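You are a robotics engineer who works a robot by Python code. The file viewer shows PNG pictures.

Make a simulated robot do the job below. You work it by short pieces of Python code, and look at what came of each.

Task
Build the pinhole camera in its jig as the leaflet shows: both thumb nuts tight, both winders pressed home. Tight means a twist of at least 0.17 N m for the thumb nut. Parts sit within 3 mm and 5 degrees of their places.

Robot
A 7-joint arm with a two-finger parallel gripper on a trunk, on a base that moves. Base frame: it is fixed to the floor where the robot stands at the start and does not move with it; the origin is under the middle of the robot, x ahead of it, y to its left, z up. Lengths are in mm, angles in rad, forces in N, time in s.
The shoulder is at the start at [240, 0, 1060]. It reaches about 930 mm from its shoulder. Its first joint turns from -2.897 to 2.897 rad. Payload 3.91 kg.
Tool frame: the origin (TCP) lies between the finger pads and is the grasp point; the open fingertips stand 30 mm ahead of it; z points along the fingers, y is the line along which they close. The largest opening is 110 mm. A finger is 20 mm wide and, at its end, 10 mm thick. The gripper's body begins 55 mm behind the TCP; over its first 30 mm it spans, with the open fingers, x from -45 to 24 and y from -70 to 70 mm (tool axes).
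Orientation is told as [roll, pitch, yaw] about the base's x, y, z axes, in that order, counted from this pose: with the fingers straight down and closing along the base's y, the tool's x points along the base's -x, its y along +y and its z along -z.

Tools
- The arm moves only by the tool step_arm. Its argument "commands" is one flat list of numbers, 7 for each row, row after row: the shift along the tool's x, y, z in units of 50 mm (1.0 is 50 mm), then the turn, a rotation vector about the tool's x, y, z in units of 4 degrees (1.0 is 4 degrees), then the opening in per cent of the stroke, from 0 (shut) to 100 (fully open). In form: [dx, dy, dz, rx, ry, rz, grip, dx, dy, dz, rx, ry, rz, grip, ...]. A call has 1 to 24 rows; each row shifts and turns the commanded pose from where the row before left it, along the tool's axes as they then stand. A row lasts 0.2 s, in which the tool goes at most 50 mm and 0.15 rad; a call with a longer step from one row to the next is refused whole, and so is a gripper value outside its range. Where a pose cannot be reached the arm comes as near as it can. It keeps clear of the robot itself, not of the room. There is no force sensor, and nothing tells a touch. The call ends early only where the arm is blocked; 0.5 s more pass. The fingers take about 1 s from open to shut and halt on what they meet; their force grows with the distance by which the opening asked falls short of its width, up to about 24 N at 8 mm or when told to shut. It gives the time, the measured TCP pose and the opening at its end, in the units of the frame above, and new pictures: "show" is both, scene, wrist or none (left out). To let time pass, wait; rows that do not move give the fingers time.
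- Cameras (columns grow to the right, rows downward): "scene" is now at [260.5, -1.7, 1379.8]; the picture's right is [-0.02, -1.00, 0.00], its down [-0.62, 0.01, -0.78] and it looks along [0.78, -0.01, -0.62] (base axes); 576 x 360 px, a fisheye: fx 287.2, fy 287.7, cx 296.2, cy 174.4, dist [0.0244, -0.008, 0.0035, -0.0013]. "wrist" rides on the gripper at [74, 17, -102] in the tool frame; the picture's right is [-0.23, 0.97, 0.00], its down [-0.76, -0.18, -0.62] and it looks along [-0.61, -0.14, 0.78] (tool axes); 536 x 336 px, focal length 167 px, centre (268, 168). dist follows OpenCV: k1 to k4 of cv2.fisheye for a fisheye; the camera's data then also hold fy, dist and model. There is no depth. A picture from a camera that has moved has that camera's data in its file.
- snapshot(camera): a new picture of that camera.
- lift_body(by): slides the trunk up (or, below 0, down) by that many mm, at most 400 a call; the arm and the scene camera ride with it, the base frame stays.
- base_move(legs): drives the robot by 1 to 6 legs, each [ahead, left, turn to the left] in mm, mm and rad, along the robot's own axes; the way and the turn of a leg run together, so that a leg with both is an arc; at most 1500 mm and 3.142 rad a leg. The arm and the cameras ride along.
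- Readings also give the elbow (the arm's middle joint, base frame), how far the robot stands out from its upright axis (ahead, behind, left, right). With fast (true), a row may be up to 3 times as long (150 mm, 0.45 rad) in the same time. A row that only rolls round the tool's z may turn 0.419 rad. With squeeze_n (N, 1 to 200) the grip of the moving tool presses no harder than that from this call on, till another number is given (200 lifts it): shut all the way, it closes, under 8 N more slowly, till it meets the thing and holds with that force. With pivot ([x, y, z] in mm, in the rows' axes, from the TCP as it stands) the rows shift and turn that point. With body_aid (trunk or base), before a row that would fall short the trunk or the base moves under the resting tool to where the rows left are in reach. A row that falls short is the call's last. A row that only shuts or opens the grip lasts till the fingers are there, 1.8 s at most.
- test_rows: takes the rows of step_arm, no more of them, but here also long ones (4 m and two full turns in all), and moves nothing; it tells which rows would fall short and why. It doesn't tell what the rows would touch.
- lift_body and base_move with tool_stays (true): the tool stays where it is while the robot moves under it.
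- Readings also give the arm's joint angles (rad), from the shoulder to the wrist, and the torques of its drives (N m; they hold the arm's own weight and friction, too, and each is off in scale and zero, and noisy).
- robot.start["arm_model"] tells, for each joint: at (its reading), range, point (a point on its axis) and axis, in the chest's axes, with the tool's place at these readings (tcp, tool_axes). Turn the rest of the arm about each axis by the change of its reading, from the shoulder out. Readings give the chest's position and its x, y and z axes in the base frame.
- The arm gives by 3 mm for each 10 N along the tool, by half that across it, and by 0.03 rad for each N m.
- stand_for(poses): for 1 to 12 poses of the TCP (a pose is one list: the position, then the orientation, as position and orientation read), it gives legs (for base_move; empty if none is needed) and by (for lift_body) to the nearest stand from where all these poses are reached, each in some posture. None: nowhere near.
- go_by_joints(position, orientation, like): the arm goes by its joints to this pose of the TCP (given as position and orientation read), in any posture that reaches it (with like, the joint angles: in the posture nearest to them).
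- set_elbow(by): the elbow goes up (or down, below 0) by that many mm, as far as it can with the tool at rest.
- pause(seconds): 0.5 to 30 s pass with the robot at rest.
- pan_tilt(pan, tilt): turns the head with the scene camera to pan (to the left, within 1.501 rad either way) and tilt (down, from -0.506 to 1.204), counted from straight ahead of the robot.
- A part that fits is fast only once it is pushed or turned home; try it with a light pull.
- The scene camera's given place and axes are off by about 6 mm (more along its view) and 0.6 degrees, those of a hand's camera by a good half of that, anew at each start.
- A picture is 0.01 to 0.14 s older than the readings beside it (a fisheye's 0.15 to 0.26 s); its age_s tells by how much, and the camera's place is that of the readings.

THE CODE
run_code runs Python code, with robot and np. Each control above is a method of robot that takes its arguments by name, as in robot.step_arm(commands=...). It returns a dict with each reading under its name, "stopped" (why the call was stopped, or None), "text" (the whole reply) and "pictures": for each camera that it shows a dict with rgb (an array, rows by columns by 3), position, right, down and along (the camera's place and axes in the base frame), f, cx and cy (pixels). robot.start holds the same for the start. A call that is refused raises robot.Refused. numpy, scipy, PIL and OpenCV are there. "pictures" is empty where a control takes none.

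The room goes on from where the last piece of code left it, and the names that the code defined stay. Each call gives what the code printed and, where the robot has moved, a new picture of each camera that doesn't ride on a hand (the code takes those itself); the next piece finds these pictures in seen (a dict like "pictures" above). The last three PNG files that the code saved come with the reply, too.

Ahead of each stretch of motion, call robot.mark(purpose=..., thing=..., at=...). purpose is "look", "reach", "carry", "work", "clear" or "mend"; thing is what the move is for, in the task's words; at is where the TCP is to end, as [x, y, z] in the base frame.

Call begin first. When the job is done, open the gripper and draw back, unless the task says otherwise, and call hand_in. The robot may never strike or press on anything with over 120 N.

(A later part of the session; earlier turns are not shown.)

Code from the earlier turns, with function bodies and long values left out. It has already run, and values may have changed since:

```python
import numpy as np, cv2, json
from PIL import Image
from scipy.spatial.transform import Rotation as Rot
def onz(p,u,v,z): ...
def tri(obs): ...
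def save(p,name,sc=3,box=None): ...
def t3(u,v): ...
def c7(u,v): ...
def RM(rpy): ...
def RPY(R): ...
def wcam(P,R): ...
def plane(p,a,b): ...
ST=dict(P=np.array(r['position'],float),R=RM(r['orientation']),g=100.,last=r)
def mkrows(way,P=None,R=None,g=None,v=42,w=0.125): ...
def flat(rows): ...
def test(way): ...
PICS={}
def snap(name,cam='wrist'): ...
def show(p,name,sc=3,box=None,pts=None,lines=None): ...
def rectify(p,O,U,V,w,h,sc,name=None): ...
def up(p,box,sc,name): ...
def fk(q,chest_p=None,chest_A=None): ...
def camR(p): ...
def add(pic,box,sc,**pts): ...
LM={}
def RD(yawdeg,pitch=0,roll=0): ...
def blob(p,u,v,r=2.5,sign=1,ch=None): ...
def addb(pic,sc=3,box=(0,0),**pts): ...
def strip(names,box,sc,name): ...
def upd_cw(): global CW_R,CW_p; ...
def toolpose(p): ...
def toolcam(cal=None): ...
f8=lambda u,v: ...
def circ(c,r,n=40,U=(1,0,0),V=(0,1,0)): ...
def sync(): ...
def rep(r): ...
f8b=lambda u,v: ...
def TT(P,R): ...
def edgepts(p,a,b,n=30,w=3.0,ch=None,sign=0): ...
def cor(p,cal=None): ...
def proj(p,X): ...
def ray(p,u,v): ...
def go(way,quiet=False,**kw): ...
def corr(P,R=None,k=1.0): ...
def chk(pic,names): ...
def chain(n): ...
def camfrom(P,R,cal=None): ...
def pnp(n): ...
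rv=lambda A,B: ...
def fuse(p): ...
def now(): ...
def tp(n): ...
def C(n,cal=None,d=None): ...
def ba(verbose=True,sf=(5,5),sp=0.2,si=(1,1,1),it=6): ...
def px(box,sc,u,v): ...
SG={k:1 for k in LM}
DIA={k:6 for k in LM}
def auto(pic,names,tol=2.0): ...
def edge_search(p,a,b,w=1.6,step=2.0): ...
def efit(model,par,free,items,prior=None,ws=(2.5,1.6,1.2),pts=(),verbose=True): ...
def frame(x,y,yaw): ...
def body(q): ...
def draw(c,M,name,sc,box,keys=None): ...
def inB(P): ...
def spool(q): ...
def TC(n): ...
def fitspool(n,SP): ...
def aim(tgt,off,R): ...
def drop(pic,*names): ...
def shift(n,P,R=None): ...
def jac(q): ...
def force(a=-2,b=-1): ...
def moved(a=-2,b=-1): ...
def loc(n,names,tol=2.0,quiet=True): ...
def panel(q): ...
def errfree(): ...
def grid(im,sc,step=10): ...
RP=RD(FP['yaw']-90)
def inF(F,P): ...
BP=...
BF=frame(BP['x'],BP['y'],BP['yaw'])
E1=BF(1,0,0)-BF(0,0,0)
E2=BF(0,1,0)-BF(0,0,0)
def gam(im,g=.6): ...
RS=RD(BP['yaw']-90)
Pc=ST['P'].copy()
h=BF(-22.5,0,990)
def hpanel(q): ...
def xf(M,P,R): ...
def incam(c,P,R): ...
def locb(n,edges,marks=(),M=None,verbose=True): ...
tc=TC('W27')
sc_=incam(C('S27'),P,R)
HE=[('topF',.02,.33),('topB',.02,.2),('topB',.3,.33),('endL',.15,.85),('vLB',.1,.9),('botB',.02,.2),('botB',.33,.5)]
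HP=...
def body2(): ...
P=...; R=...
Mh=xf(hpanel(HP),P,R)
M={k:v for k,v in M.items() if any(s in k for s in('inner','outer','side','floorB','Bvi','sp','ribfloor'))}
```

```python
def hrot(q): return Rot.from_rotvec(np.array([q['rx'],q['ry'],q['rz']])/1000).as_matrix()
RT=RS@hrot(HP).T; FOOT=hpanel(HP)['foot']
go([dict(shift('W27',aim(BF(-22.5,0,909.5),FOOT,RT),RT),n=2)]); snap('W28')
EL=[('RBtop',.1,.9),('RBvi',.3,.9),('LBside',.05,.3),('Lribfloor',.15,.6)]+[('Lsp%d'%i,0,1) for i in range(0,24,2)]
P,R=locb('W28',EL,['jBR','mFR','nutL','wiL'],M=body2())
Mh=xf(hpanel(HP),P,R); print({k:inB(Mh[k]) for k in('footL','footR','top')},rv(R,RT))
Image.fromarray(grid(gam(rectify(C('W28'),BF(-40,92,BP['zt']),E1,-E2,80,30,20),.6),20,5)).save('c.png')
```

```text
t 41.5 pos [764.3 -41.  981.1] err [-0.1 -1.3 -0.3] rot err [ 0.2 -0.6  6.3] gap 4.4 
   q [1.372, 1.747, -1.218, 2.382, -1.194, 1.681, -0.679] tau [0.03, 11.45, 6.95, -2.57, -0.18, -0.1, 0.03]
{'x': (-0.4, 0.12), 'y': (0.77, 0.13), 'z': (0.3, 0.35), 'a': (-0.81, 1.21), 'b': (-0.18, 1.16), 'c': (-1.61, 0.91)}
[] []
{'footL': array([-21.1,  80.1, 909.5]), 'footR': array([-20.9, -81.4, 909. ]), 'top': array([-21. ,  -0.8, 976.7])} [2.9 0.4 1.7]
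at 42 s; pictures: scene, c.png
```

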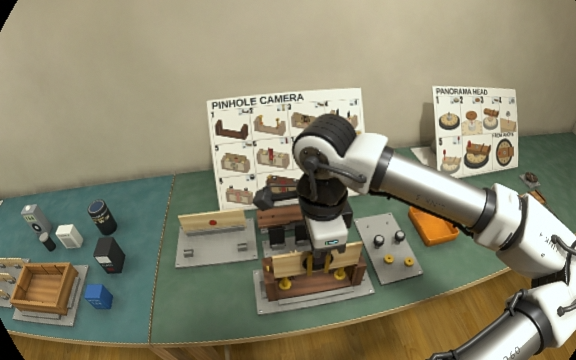

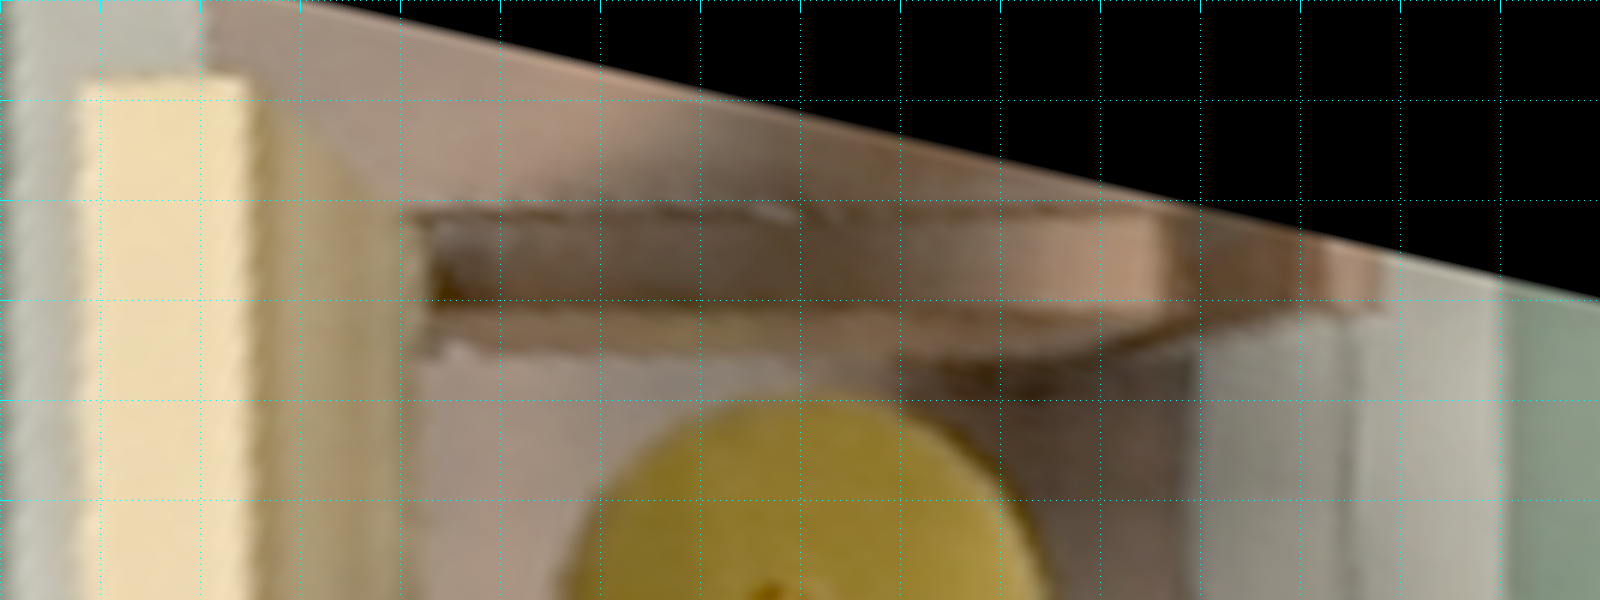

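```python
go([dict(P=ST['P']-1.3*E1+0.6*E2-[0,0,1],n=1)]); moved(); snap('W29')
P,R=locb('W29',EL,['jBR','mFR','nutL','wiL'],M=body2())
Mh=xf(hpanel(HP),P,R); print({k:inB(Mh[k]) for k in('footL','footR','top')},rv(R,RT))
Image.fromarray(grid(gam(rectify(C('W29'),BF(-40,92,BP['zt']),E1,-E2,80,30,20),.6),20,5)).save('c.png')
```

```text
t 42.0 pos [763.3 -40.5 980.1] err [ 0.2 -1.2 -0.2] rot err [ 0.3 -1.1  5.6] gap 4.4 
   q [1.374, 1.745, -1.22, 2.386, -1.196, 1.679, -0.677] tau [-0.48, 11.36, 6.75, -2.87, -0.14, -0.08, 0.07]
   asked [-1.3  0.6 -1. ] went [-0.9  0.2 -1.3] [-0.9  0.6 -0.9] force [ 1.5  0.6 -0.1] [-0.15, 0.32, -0.04]
{'x': (-0.48, 0.12), 'y': (0.22, 0.13), 'z': (0.16, 0.35), 'a': (-1.04, 1.29), 'b': (-0.23, 1.18), 'c': (-0.77, 0.83)}
[('Lsp6', 2, -0.41)] []
{'footL': array([-22.2,  80.2, 908.4]), 'footR': array([-21.9, -81.3, 907.9]), 'top': array([-22.1,  -0.7, 975.7])} [ 2.8 -0.2  1.8]
at 42 s; pictures: scene, c.png
```

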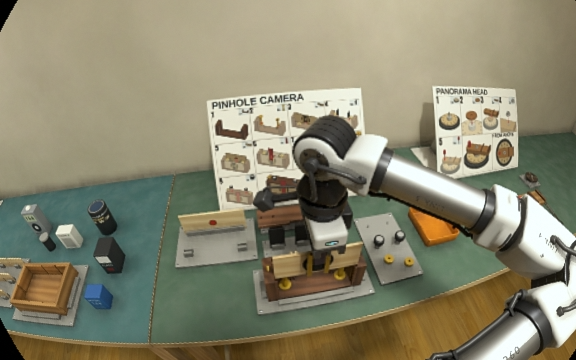

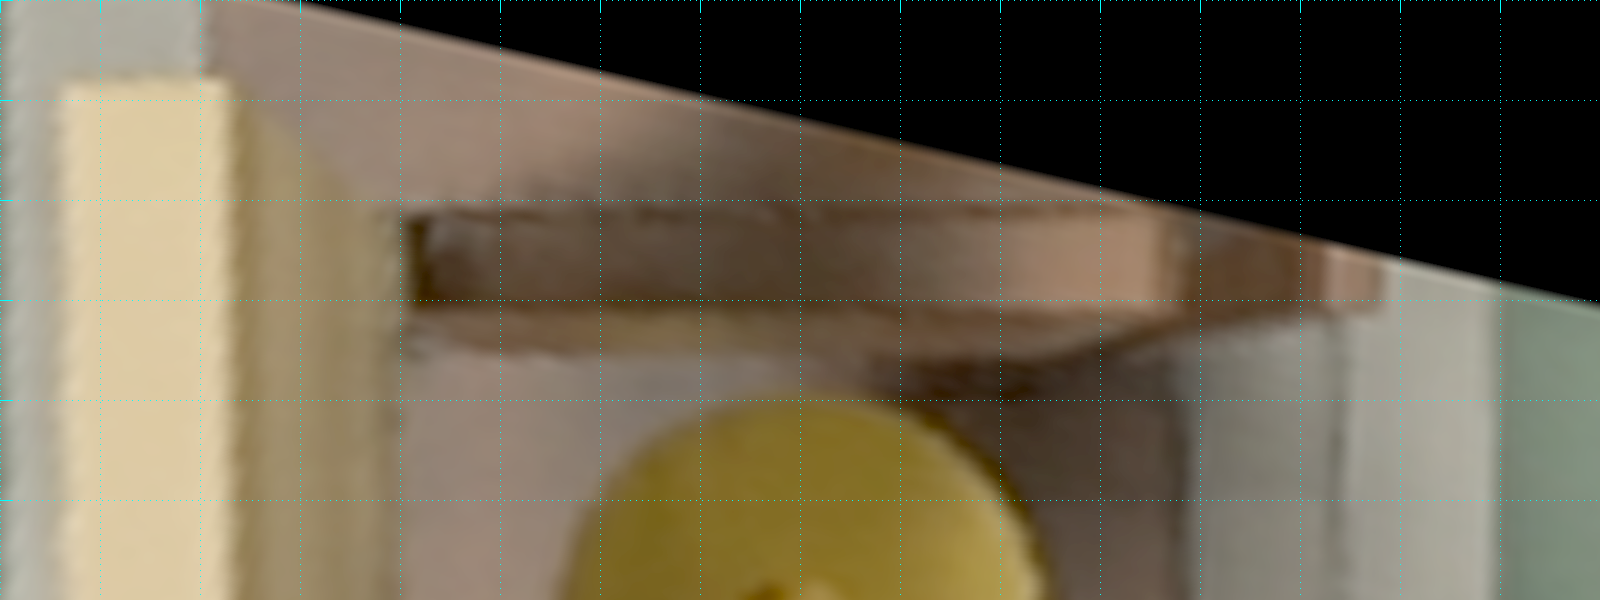

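```python
d=-0.3*E1+0.55*E2
go([dict(P=ST['P']+d,n=1),dict(P=ST['P']+d-[0,0,9],v=2.3)]); moved(); snap('W30')
P,R=locb('W30',EL[:2]+EL[4:],['jBR','mFR','nutL','wiL'],M=body2())
q=efit(hpanel,HP,['x','y','z','rx','ry','rz'],[(TC('W30'),*e) for e in HE],prior=dict(x=.5,y=1,z=.5,rx=8,ry=3,rz=8),ws=(1.8,1.2))
Mh=xf(hpanel(q),P,R); print({k:inB(Mh[k]) for k in('footL','footR','top')},rv(R,RT))
```

```text
t 43.3 pos [761.  -40.2 971.5] err [-1.7 -1.4  0.1] rot err [ 0.2 -2.8  5.9] gap 4.4 
   q [1.379, 1.737, -1.239, 2.403, -1.216, 1.667, -0.672] tau [-0.61, 11.39, 6.65, -2.24, 0.01, 0.03, 0.09]
   asked [-0.3  0.5 -9. ] went [-2.1  0.6 -8.3] [-2.2  0.7 -8.7] force [-1.4  0.9 -0.4] [-0.14, -0.13, -0.02]
{'x': (0.41, 0.12), 'y': (0.43, 0.1), 'z': (0.09, 0.36), 'a': (0.06, 1.13), 'b': (0.2, 1.18), 'c': (-2.62, 0.98)}
[] []
{'x': (-0.12, 0.08), 'y': (-0.22, 0.14), 'z': (4.72, 0.49), 'rx': (-1.96, 1.65), 'ry': (6.22, 2.34), 'rz': (1.27, 2.01)}
[] []
{'footL': array([-23.2,  81. , 899.6]), 'footR': array([-23.2, -80.5, 899.1]), 'top': array([-23.4,   0. , 966.8])} [ 3.8 -1.5  0.3]
at 43 s; pictures: scene
```

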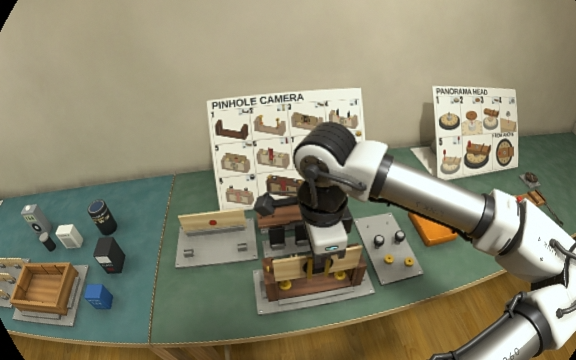

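```python
go([dict(P=ST['P']+0.3*E1-[0,0,10],v=5),dict(P=ST['P']+0.3*E1-[0,0,50],v=10),dict(P=ST['P']+0.3*E1-[0,0,57],v=4)]); moved(); snap('W31')
q=efit(hpanel,HP,['x','y','z','rx','ry','rz'],[(TC('W31'),*e) for e in HE[:3]],prior=dict(x=.5,y=1,z=.5,rx=3,ry=3,rz=8),ws=(1.8,1.2))
P,R=tp('W31');Mh=xf(hpanel(HP),P,R); print({k:inB(Mh[k]) for k in('footL','footR','top')},rv(R,RT))
show(PICS['W31'],'a.png',6,(170,0,400,200))
```

```text
t 45.4 pos [761.4 -39.3 913.4] err [-1.6 -0.6 -0.9] rot err [ 0.9 -0.7  4.3] gap 4.4 
   q [1.377, 1.676, -1.405, 2.45, -1.377, 1.597, -0.654] tau [-0.11, 11.36, 7.06, -1.28, -0.12, -0.12, 0.02]
   asked [  0.3   0.  -57. ] went [  0.6   0.9 -58. ] [  0.5   0.8 -58. ] force [-2.9  0.1  0.1] [0.15, -0.74, 0.07]
{'x': (-0.14, 0.5), 'y': (-0.12, 0.15), 'z': (4.6, 0.48), 'rx': (-0.8, 3.0), 'ry': (6.51, 2.99), 'rz': (1.67, 2.53)}
[] []
{'footL': array([-23.5,  81.5, 841.7]), 'footR': array([-23.3, -80. , 840.9]), 'top': array([-23.4,   0.5, 908.8])} [4.4 0.5 1.3]
at 45 s; pictures: scene, a.png
```

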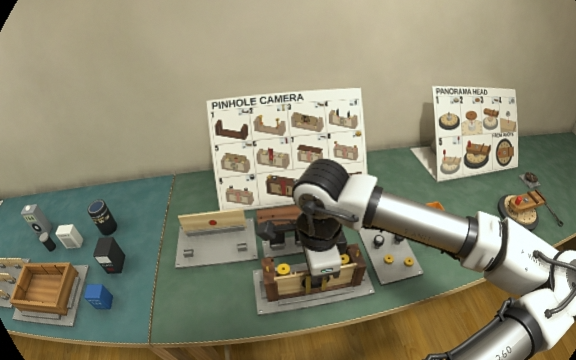

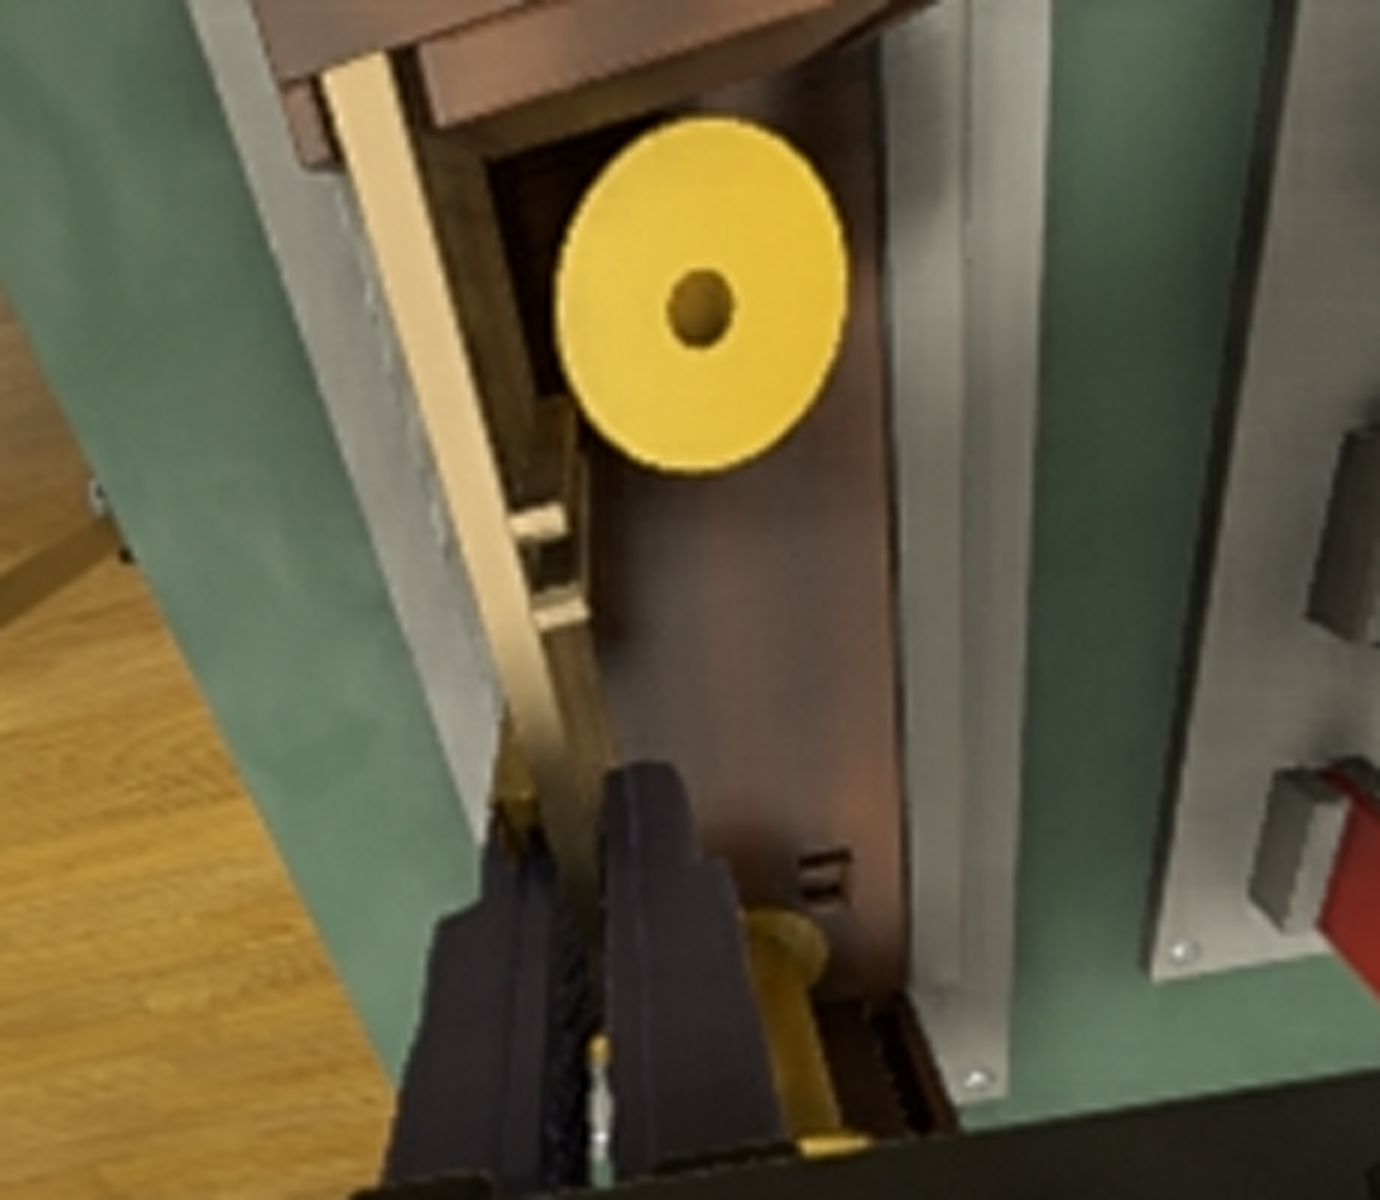

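```python
go([dict(P=ST['P']+0.4*E1-[0,0,6],v=2)]); moved(); snap('W32')
P,R=tp('W32');Mh=xf(hpanel(HP),P,R); print({k:inB(Mh[k]) for k in('footL','footR','top')},rv(R,RT))
q=efit(hpanel,HP,['y','z'],[(TC('W32'),*e) for e in HE[:3]],ws=(1.8,1.2))
```

```text
t 46.4 pos [761.8 -40.2 910.9] err [-1.6 -1.5  2.6] rot err [-0.8 -3.6  5.5] gap 4.4 
   q [1.379, 1.674, -1.414, 2.452, -1.389, 1.593, -0.656] tau [-0.54, 11.14, 4.56, -1.49, -0.37, 0.16, 0.12]
   asked [ 0.4  0.  -6. ] went [ 0.3 -1.  -2.9] [ 0.3 -0.9 -2.5] force [ 2.4 -0.  -8.1] [-0.44, 0.38, -0.1]
{'footL': array([-23.1,  80.4, 838.9]), 'footR': array([-22.7, -81.1, 838.6]), 'top': array([-23.1,  -0.5, 906.3])} [ 2.7 -2.5  2.5]
{'y': (-0.04, 0.28), 'z': (4.73, 1.97)}
[] []
at 46 s; pictures: scene
```

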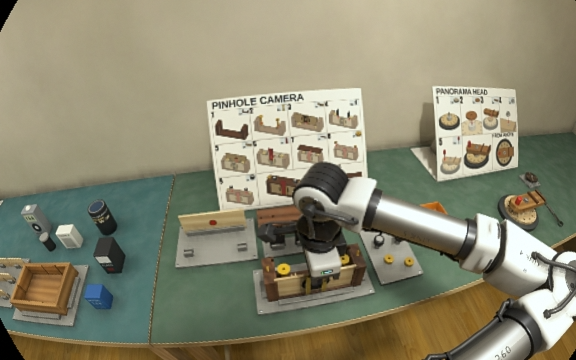

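```python
loc('W18',['jBR','mFR','lFR','trBL','nutR'])
def tri2(*ob): 
    X,e=tri([(C(n),*px(b,s,u,v)) for n,b,s,u,v in ob]); print(X,inB(X),e); return X
# top front corners
a1=tri2(('W9',(0,0),3,1087,188),('W2',(190,0),7,690,648)); a2=tri2(('W9',(0,0),3,1078,283),('W2',(190,0),7,549,680),('W14',(180,20),6,1178,549))
b1=tri2(('W14',(180,20),6,1158,678),('W2',(190,0),7,448,703),('W27',(170,0),7,1582,448)); b2=tri2(('W14',(180,20),6,1133,828),('W2',(190,0),7,311,719),('W27',(170,0),7,1533,703))
s1=tri2(('W21',(180,20),6,1292,405),('W2',(190,0),7,180,812),('W18',(160,0),6,1283,487)); s2=tri2(('W21',(180,20),6,1247,612),('W2',(190,0),7,58,826),('W18',(160,0),6,1258,664))
rows=[grid(gam(rectify(C(n),BF(-5,-28,z),E1,-E2,35,30,20),.7),20,5) for n,z in(('W5',843),('W19',843),('W21',843),('W2',843))]
Image.fromarray(np.vstack([np.hstack(rows[:2]),np.hstack(rows[2:])])).save('b.png')
rows=[grid(gam(rectify(C(n),BF(-5,58,z),E1,-E2,35,30,20),.7),20,5) for n,z in(('W8',843),('W9',843),('W14',843),('W2',843))]
Image.fromarray(np.vstack([np.hstack(rows[:2]),np.hstack(rows[2:])])).save('c.png')
```

```text
W18 loc 5 rms 0.05 [-0.3 -0.1 -0.  -0.1  0.2 -0.3] []
[879.4  59.2 892.6] [109.9  77.5 892.6] [array([ 0.2, -0. ]), array([-0. , -0.2])]
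[884.2  25.  895.4] [108.8  43.  895.4] [array([-0.1,  0.1]), array([-0.1, -0.4]), array([ 1. , -0.3])]
[888.7   0.3 894.8] [109.   17.9 894.8] [array([ 0.4, -0.4]), array([-0.2, -0.8]), array([1.1, 0.3])]
[892.3 -33.  897.6] [106.8 -15.6 897.6] [array([-0.5,  0.2]), array([-0. ,  0.4]), array([-0.1, -0.5])]
[900.4 -63.3 919.7] [109.7 -46.8 919.7] [array([ 0.9, -0.4]), array([-0.1, -0.9]), array([1. , 0.5])]
[901.9 -91.  924.4] [106.4 -74.4 924.4] [array([-0.2,  0.3]), array([0.2, 0.1]), array([-0. , -0.1])]
at 46 s; pictures: b.png, c.png
```

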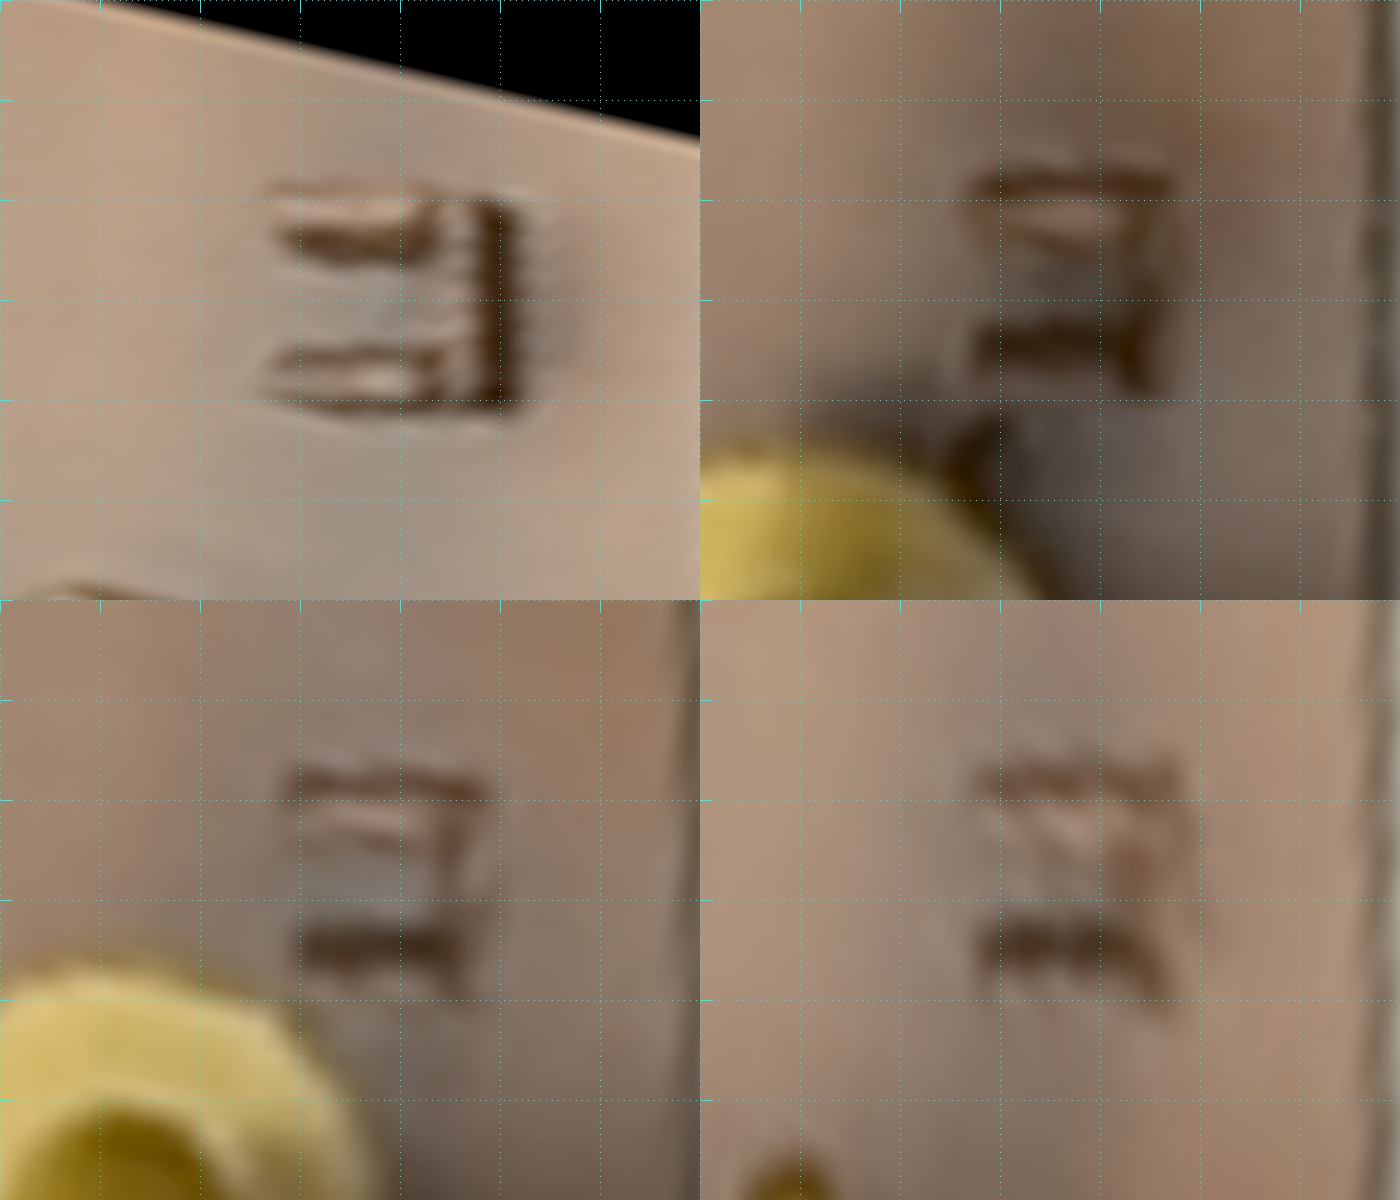

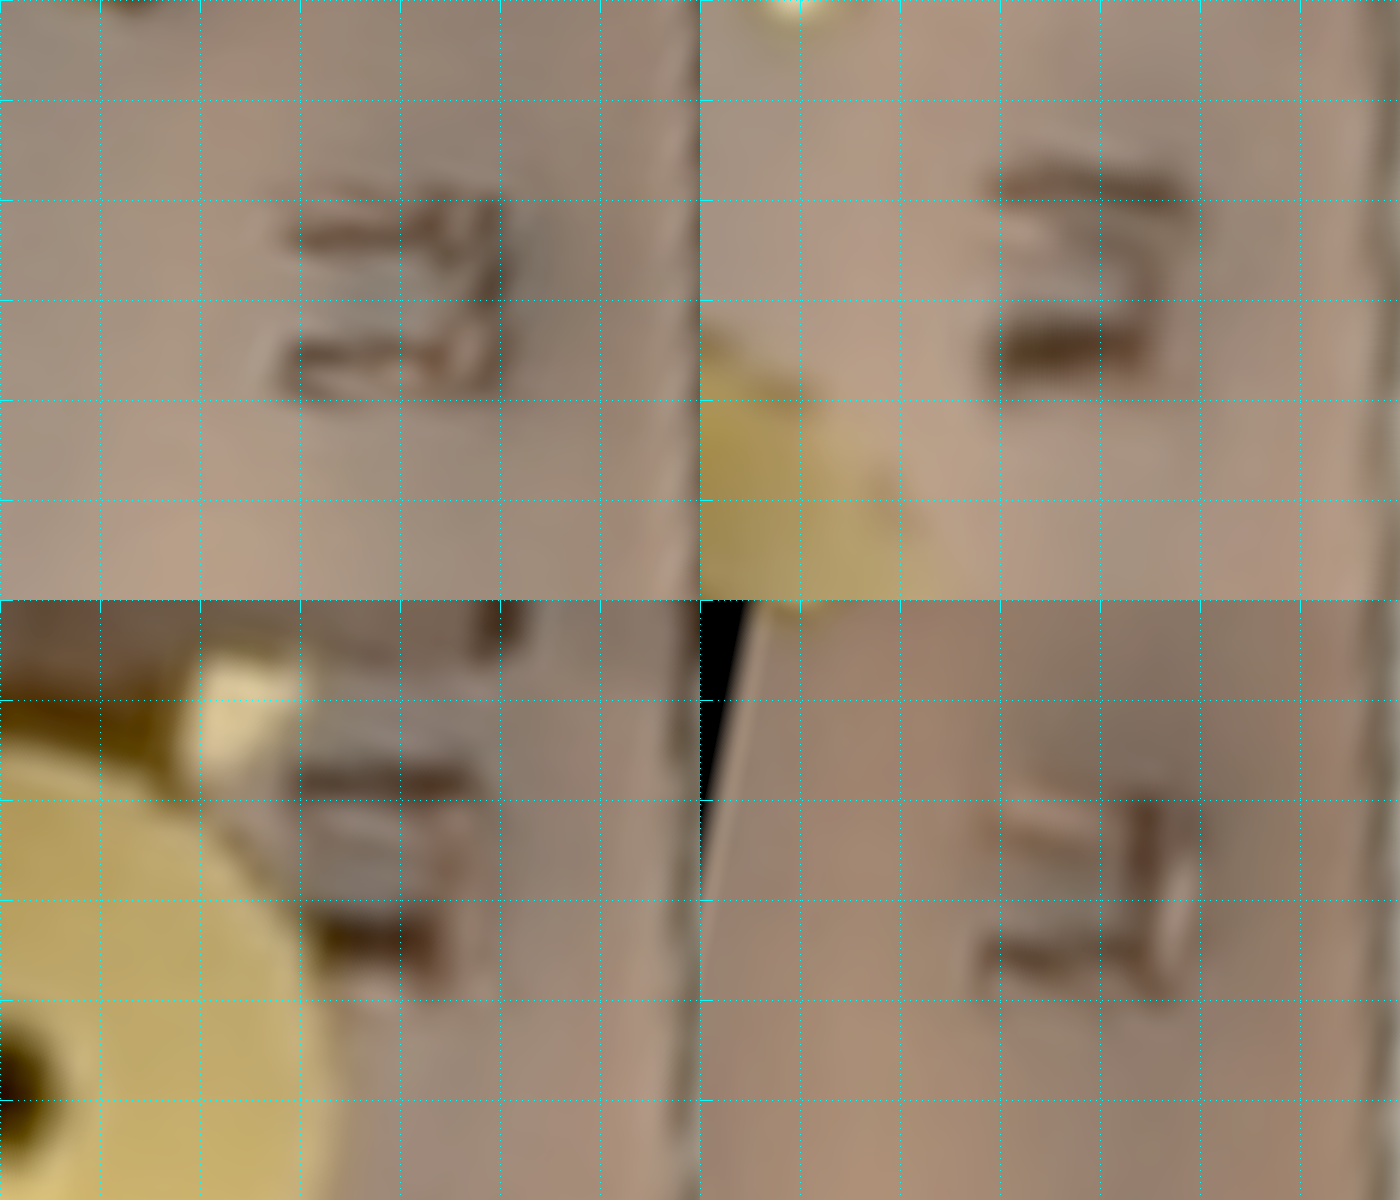

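```python
robot.mark(purpose='clear',thing='front panel',at=[762,-40,965])
go([dict(P=ST['P']+[0,0,2.5],g=22,n=1),dict(g=22,n=1)],quiet=True)
go([dict(P=ST['P']+[0,0,20],v=20),dict(P=ST['P']+[0,0,52])],quiet=True); snap('W33')
robot.mark(purpose='reach',thing='baffle',at=[883,42,919])
h=BF(110.5,60,936)
go([dict(P=BF(60,35,968)),dict(P=h+[-4,-2,14],g=18),dict(P=h+[0.6,0.8,3],n=1),dict(P=h+[0.6,0.8,0],n=1)]); snap('W34'); snap('S34','scene')
show(PICS['W33'],'a.png',6,(170,0,400,200)); show(PICS['W34'],'b.png',6,(150,0,420,200))
```

```text
t 49.9 pos [881.8  42.6 934.6] err [-1.7 -0.2 -1.4] rot err [-2.7 -2.1 -3. ] gap 19.2 
   q [0.955, 1.756, -1.463, 2.059, -1.361, 1.583, -0.618] tau [-0.43, 14.08, 8.42, -1.54, -0.19, -0.12, 0.07]
at 50 s; pictures: scene, a.png, b.png
```

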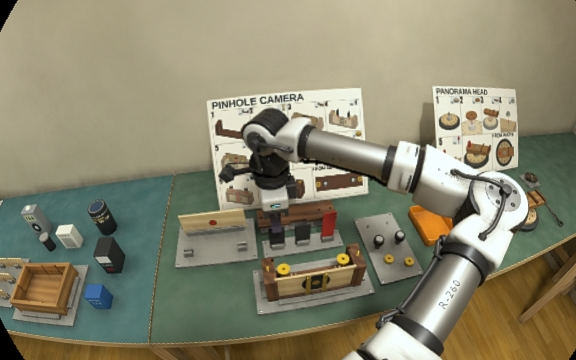

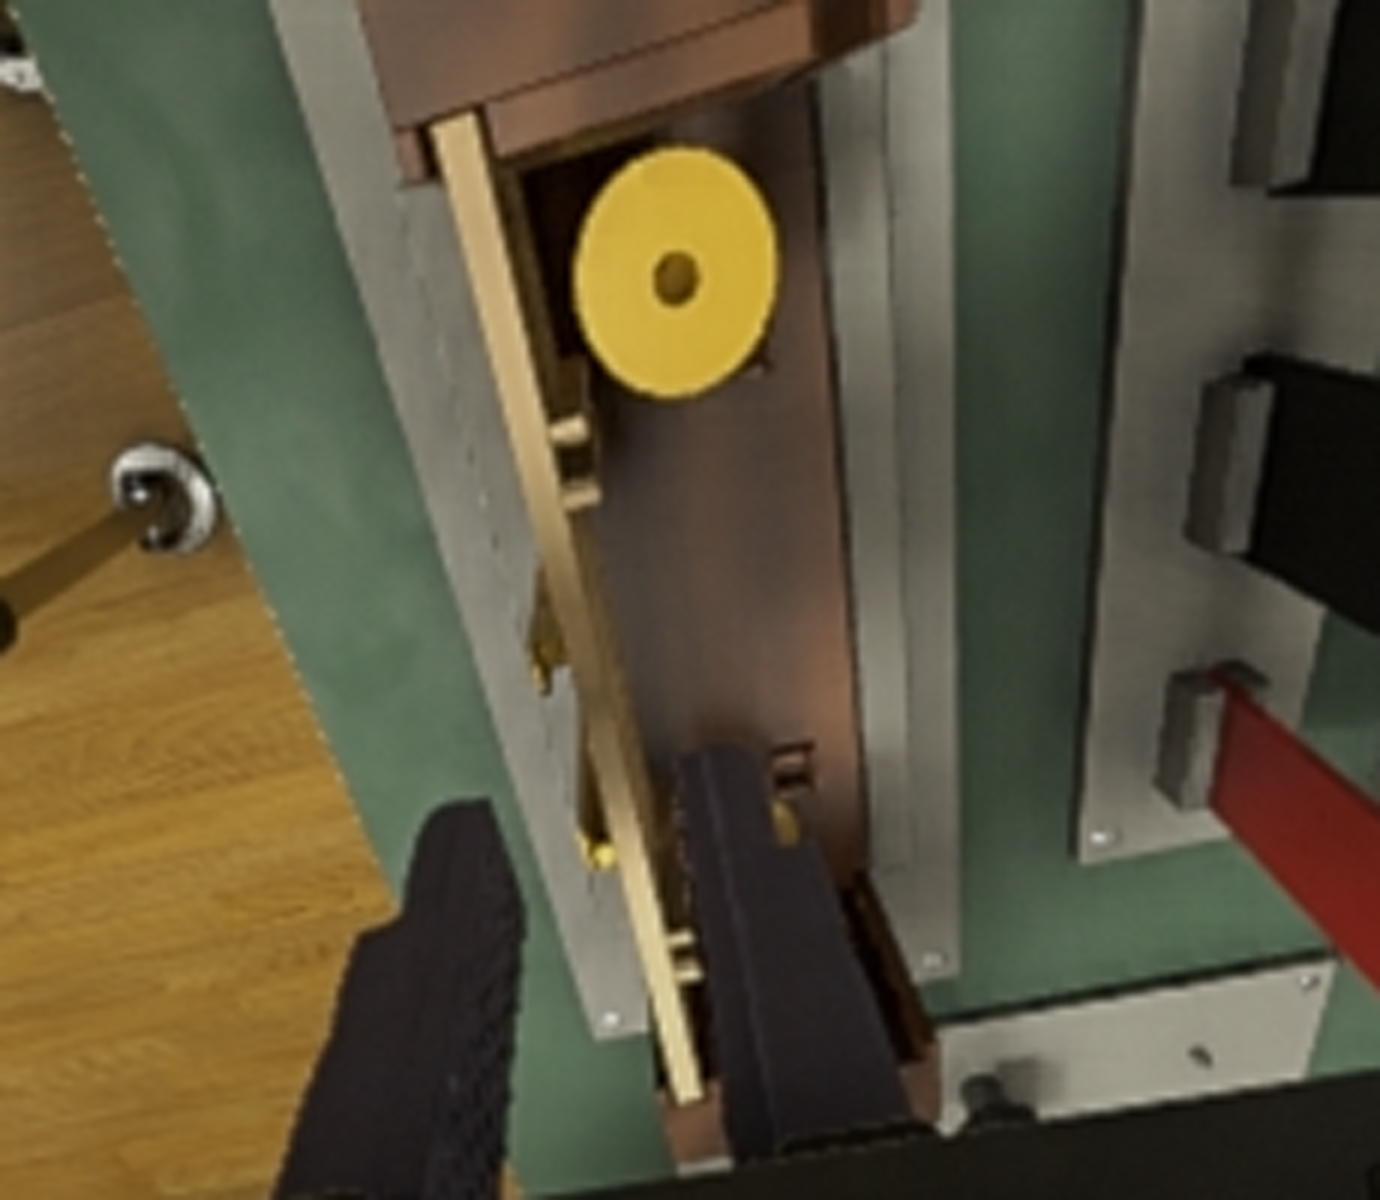

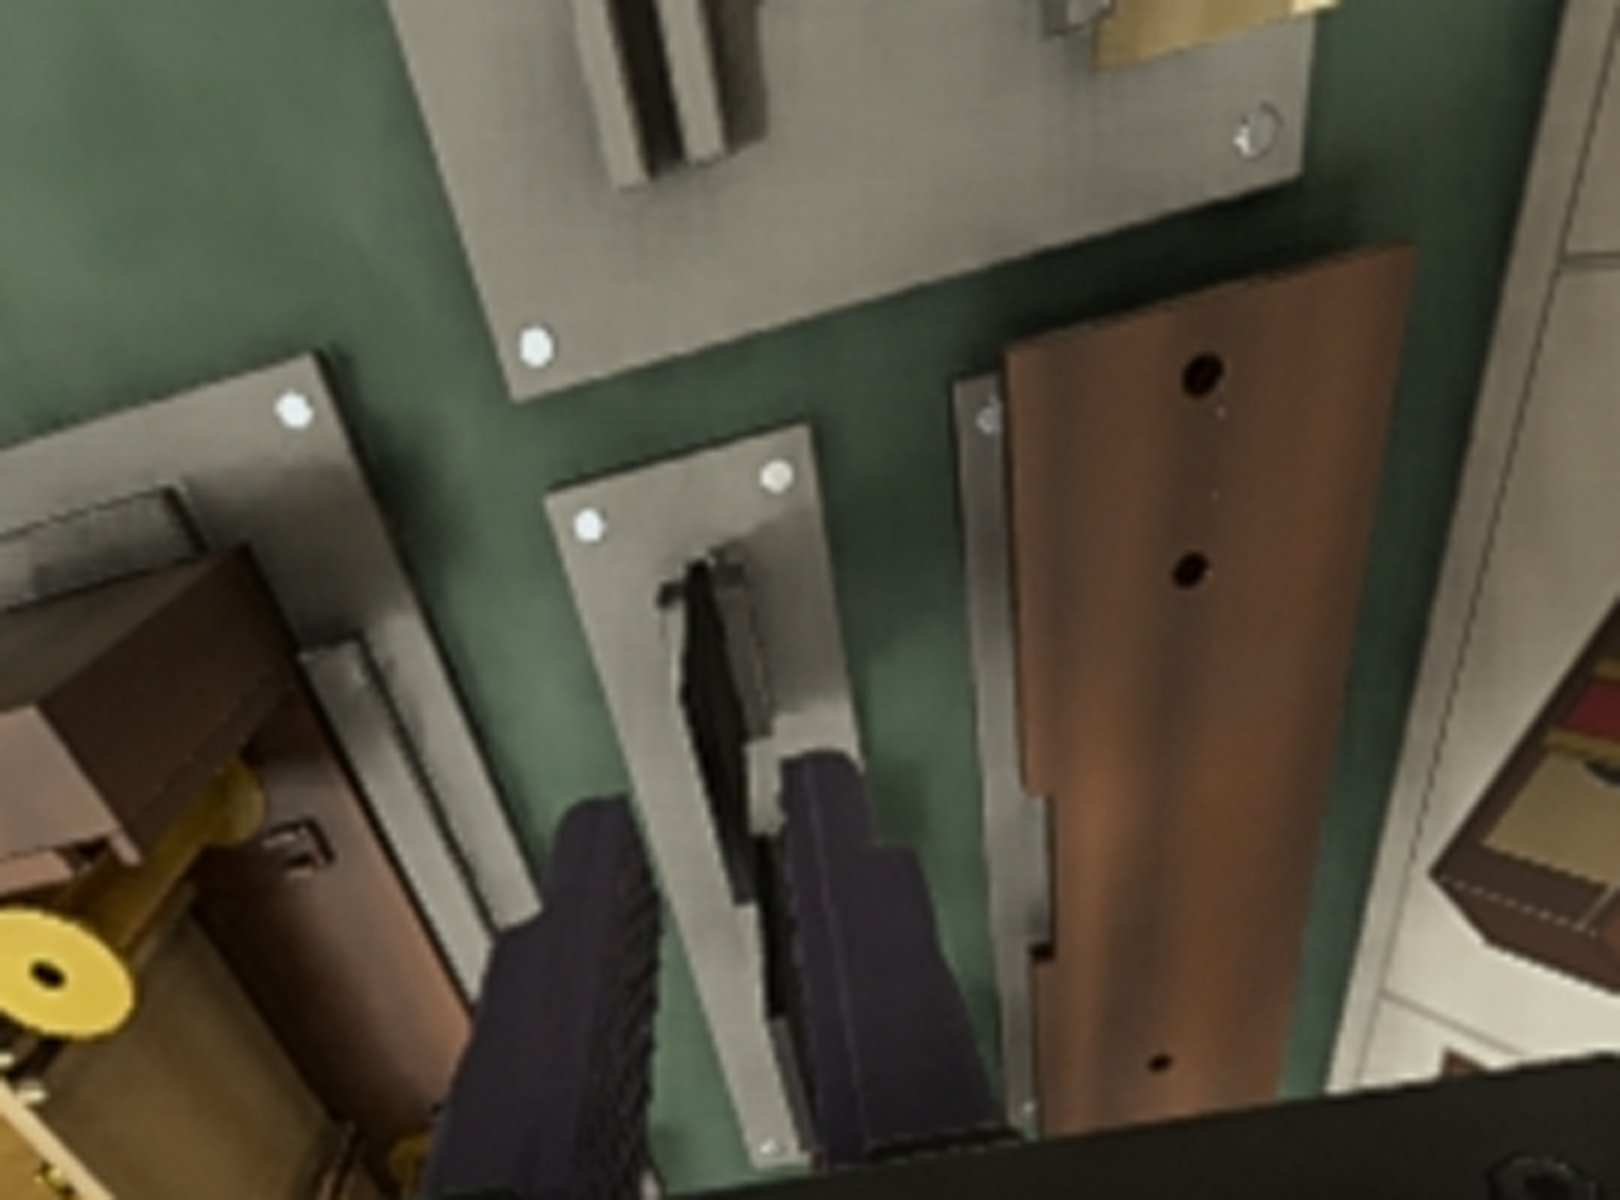

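```python
auto('W34',['jBL','pFR','mFL','mBL','lidSL','lidWL','lidWR']); auto('W33',['jFR','mFR','jBR']); ba(['mFL','mBL','lidSL','lidWL','lidWR','lidSR'])
def mk(a,b,**k): P=BF(a,b,0); return dict(dict(x=P[0],y=P[1],yaw=9.85,t=4,L=35,zt=895,H=67.5,lean=0),**k)
c={n:C(n) for n in('W2','W8','W9','W10','W14','W18','W19','W21','W27','W33','W34','W4','W5')}
B1=mk(110.7,60.3);B2=mk(110.5,1);SH=mk(110,-60,t=3,L=30,zt=921,H=93.5)
E=lambda n,*es:[(c[n],*e) for e in es]
full=lambda *ns:[(n,.15,.85) for n in ns]
B1=efit(panel,B1,['x','y','yaw','t','L','zt','lean'],E('W34',('topF',.1,.9),('topB',.5,.65),('endR',.1,.6),('vLF',.3,.95),('vLB',.2,.5))+E('W9',*full('topB','endR','endL'),('vLB',.5,.95),('vRF',.4,.95))+E('W14',('vLB',.3,.7),('vRF',.4,.9))+E('W10',('vRF',.4,.95),('endR',.1,.9),('vLB',.3,.7))+E('W2',*full('topB'),('vLF',.4,.9),('vRF',.4,.9)),prior=dict(lean=20,t=.5,yaw=1),ws=(2.5,1.6,1.2))
B2=efit(panel,B2,['x','y','yaw','t','L','zt','lean'],E('W27',('vLB',.4,.9),('vRF',.3,.9),('endR',.1,.9),('topF',.1,.9))+E('W9',*full('topB','endR','endL'),('vLB',.5,.95),('vRF',.4,.95))+E('W14',('vLB',.5,.95),('vRF',.4,.95),*full('topB','endR','endL'))+E('W10',('vRF',.4,.95),('vLB',.5,.95),*full('topB','endR','endL'))+E('W2',*full('topB'),('vLF',.4,.9),('vRF',.4,.9))+E('W8',*full('topB','endL'),('vRF',.4,.95))+E('W18',('topB',.3,.9),('vRF',.4,.95)),prior=dict(lean=20,t=.5,yaw=1),ws=(2.5,1.6,1.2))
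SH=efit(panel,SH,['x','y','yaw','t','L','zt','lean'],E('W27',('vLB',.4,.9),('vRF',.3,.9),*full('topB','topF','endR'))+E('W21',('vLB',.4,.9),('vRF',.3,.9),*full('topB','topF','endR','endL'))+E('W18',('vLB',.4,.9),('vRF',.3,.9),*full('topB','topF','endR','endL'))+E('W9',*full('topB'),('vLB',.5,.95),('vRF',.4,.95))+E('W2',*full('topB'),('vLF',.4,.9),('vRF',.4,.9))+E('W8',*full('topB'),('vRF',.4,.95))+E('W5',('topF',.6,.95),('endR',.1,.9)),prior=dict(lean=20,t=.5,yaw=1),ws=(2.5,1.6,1.2))
for q in(B1,B2,SH): print(inB([q['x'],q['y'],q['zt']]))
M={}
for i,q in enumerate((B1,B2,SH)): M.update({str(i)+k:v for k,v in panel(q).items()})
draw(c['W34'],M,'a.png',12,(240,80,310,200)); draw(c['W9'],M,'b.png',10,(320,45,385,185)); draw(c['W21'],M,'c.png',10,(330,50,410,135))
```

```text
W34 [('jBL', [-0.3, -0.8]), ('pFR', [0.1, -0.5]), ('mFL', [0.0, -0.5]), ('mBL', [0.7, -1.0]), ('lidSL', [-0.0, -0.7]), ('lidWL', [0.1, -0.6]), ('lidWR', [-0.1, -0.3])]
W33 [('jFR', [0.3, 0.5]), ('mFR', [-0.5, 0.6]), ('jBR', [-0.1, 0.5])]
wrist [-1.   0.4  8.8 -4.3 -2.1  0.5] [0.2 0.5 0.9 1.9 1.3 1. ] scene [  0.8   2.   -4.3 -12.3  -4.3   4. ] f [-2.9 -4.1] [2.1 4.1] fg [ 9.6  1.  29.8] in [-0.1 -0.3 -0.3] finger rms 0.19
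S0 11 0.32 [('jFR', [0.8, 0.6])] ; S3 23 0.31 [('wiL', [-0.1, 0.8]), ('wiR', [-0.2, 0.9]), ('pFR', [0.1, 0.7])] ; W8 7 0.13  [-0.2  0.1  0.2 -0.   0.2 -0. ]; W9 13 0.26  [ 0.2 -0.1  0.1 -0.3  0.3 -0.6]; 
lidSL [961.   86.1 846.2] [0.4 0.3 0.9]
lidSR [991.7 -91.2 846.6] [0.4 0.4 1.1]
lidWL [966.   56.6 846.3] [0.3 0.3 0.9]
lidWR [986.6 -61.7 846.5] [0.4 0.4 1. ]
mBL [894.9  72.4 827.8] [0.3 0.3 1. ]
mFL [859.6  66.3 827.6] [0.3 0.3 0.9]
{'x': (882.78, 0.13), 'y': (41.84, 0.09), 'yaw': (10.1, 0.39), 't': (4.26, 0.2), 'L': (35.3, 0.17), 'zt': (895.33, 0.33), 'lean': (-2.23, 4.2)}
[('topB', 1, -0.99), ('endL', 1, -0.92)] []
{'x': (892.55, 0.15), 'y': (-16.9, 0.11), 'yaw': (11.06, 0.36), 't': (3.98, 0.15), 'L': (35.63, 0.18), 'zt': (895.94, 0.24), 'lean': (4.75, 5.03)}
[('endR', 2, 0.32), ('endR', 2, -0.36), ('endL', 2, -0.59), ('topB', 4, -0.49), ('endR', 2, -0.32), ('endL', 2, -0.59), ('vLF', 4, -0.69), ('endL', 1, -0.69)] []
{'x': (900.74, 0.1), 'y': (-77.09, 0.09), 'yaw': (8.68, 0.4), 't': (0.27, 0.12), 'L': (30.36, 0.18), 'zt': (922.44, 0.17), 'lean': (-23.42, 3.59)}
[('endR', 2, 0.47), ('vLB', 12, 0.79), ('topB', 10, 0.31), ('endL', 2, 0.75), ('vLB', 9, -0.36), ('vLF', 6, -0.32), ('topB', 8, -1.54), ('vRF', 8, 0.41), ('endR', 2, -0.34)] []
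[110.3  59.8 895.3]
[109.9   0.2 895.9]
[107.6 -60.5 922.4]
at 50 s; pictures: a.png, b.png, c.png
```

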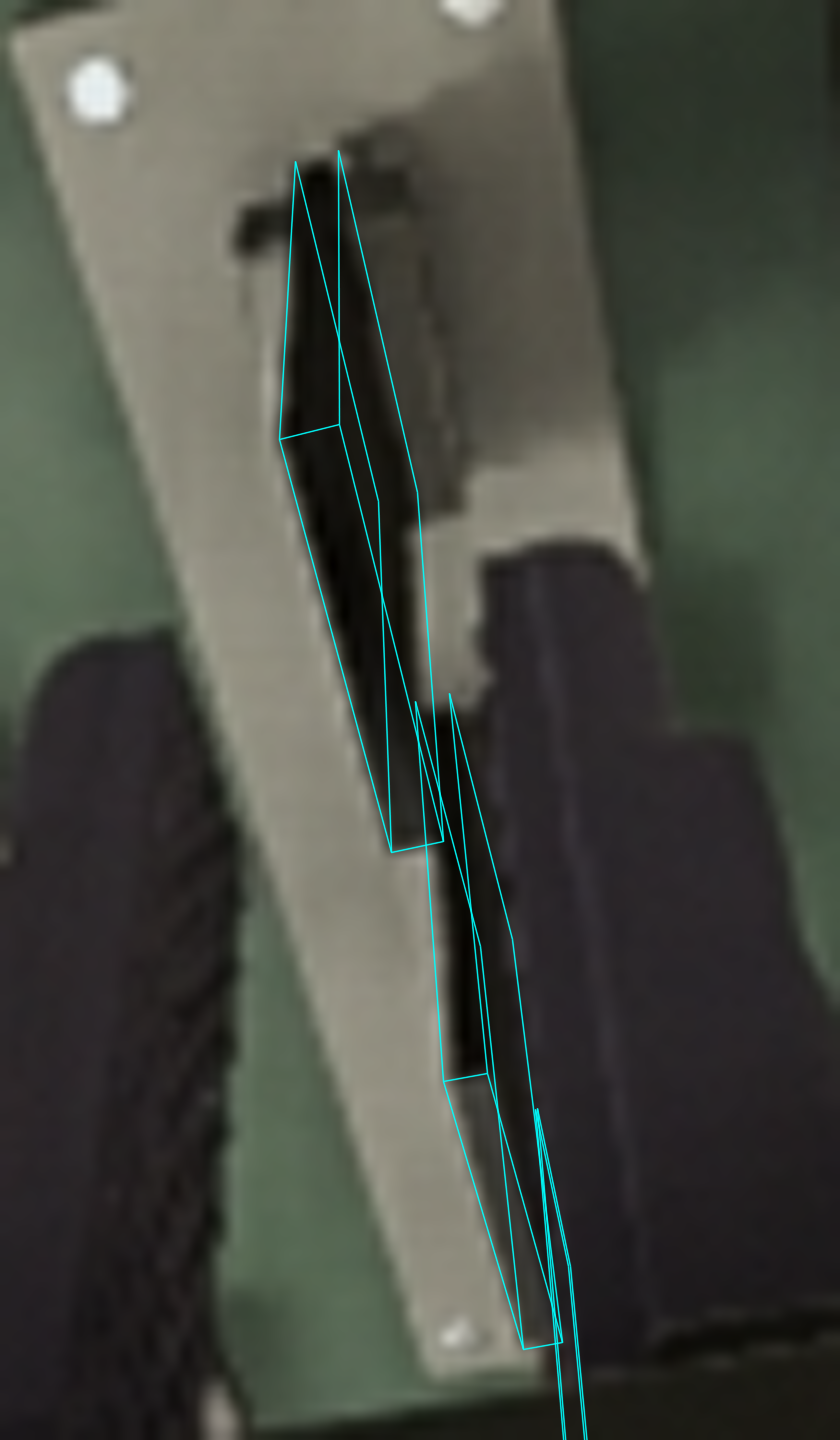

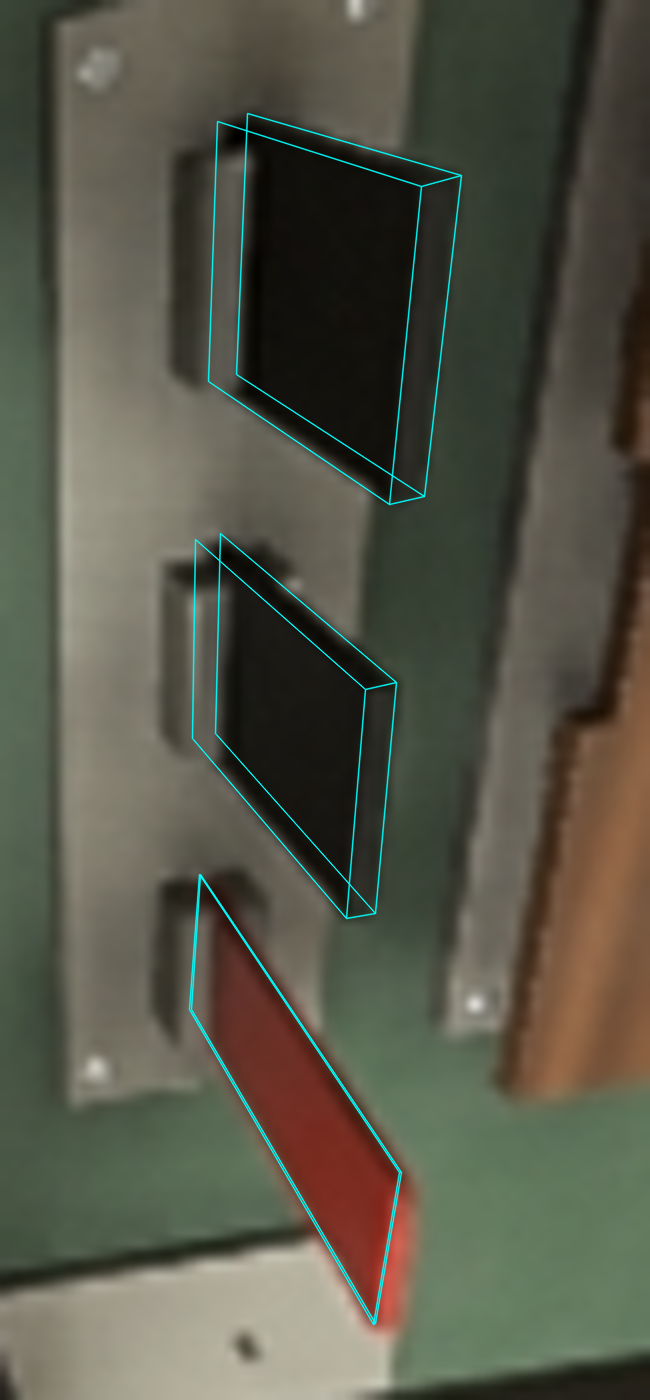

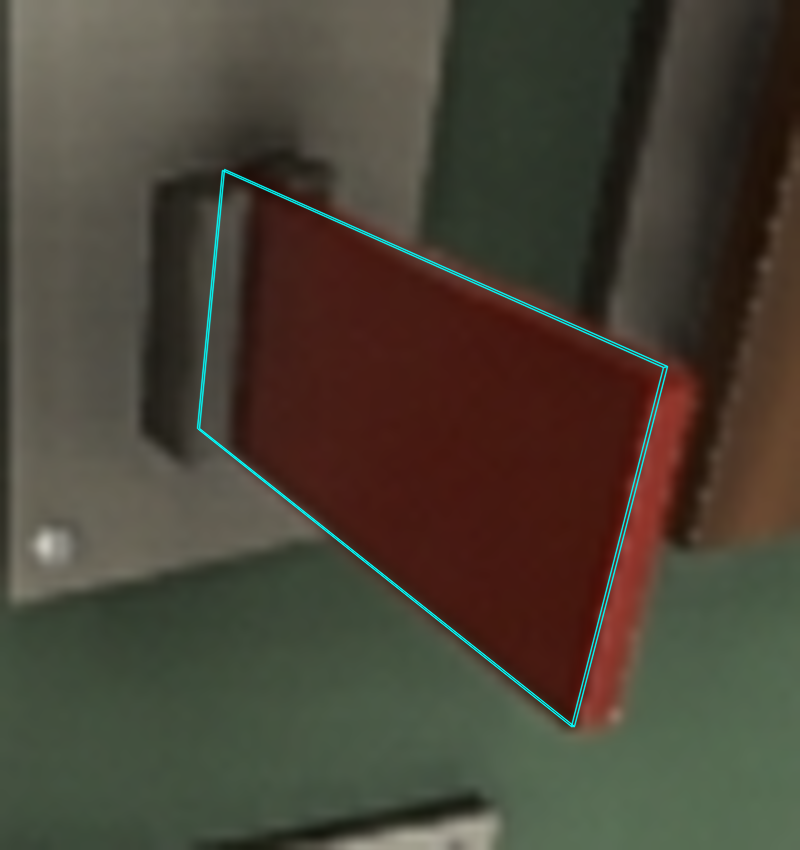

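```python
MID=['jBL','pFR','mFL','mBL','lidSL','lidWL','lidWR','mFR']
def toward(P,R=None,n=None,k=1.0,e0=(-0.8,-0.7,-0.4)):
    """command for a true pose P: last error weighted by k, the usual one by 1-k"""
    Pa,Ra=tp(n);p=PICS[n];e=k*(Pa-p['cmdP'])+(1-k)*np.array(e0);d=dict(P=np.array(P,float)-e)
    if R is not None: d['R']=Rot.from_rotvec(-(0.5*rv(Ra,p['cmdR'])+0.5*np.array([-.5,-.5,1.5]))/1000).as_matrix()@R
    return d
tg=BF(110.2,59.8,918.8)
go([dict(toward(tg,RS,'W34',0.5),v=8)]); snap('W35')
P,R=loc('W35',MID[:6]); print(inB(P),rv(R,RS))
draw(C('W35'),panel(B1),'a.png',12,(240,80,310,200))
```

```text
t 51.0 pos [882.8  41.2 917.9] err [-1.2 -1.4 -1.7] rot err [ 1.2 -2.8  3.1] gap 19.2 
   q [0.96, 1.731, -1.494, 2.066, -1.393, 1.559, -0.63] tau [-0.38, 14.22, 8.46, -1.16, -0.09, -0.06, 0.07]
W35 loc 6 rms 0.15 [ 0.3 -0.2  0.1 -0.  -0.1  0.1] []
[110.4  58.9 917.9] [ 2.9 -1.5  3.9]
at 51 s; pictures: scene, a.png
```

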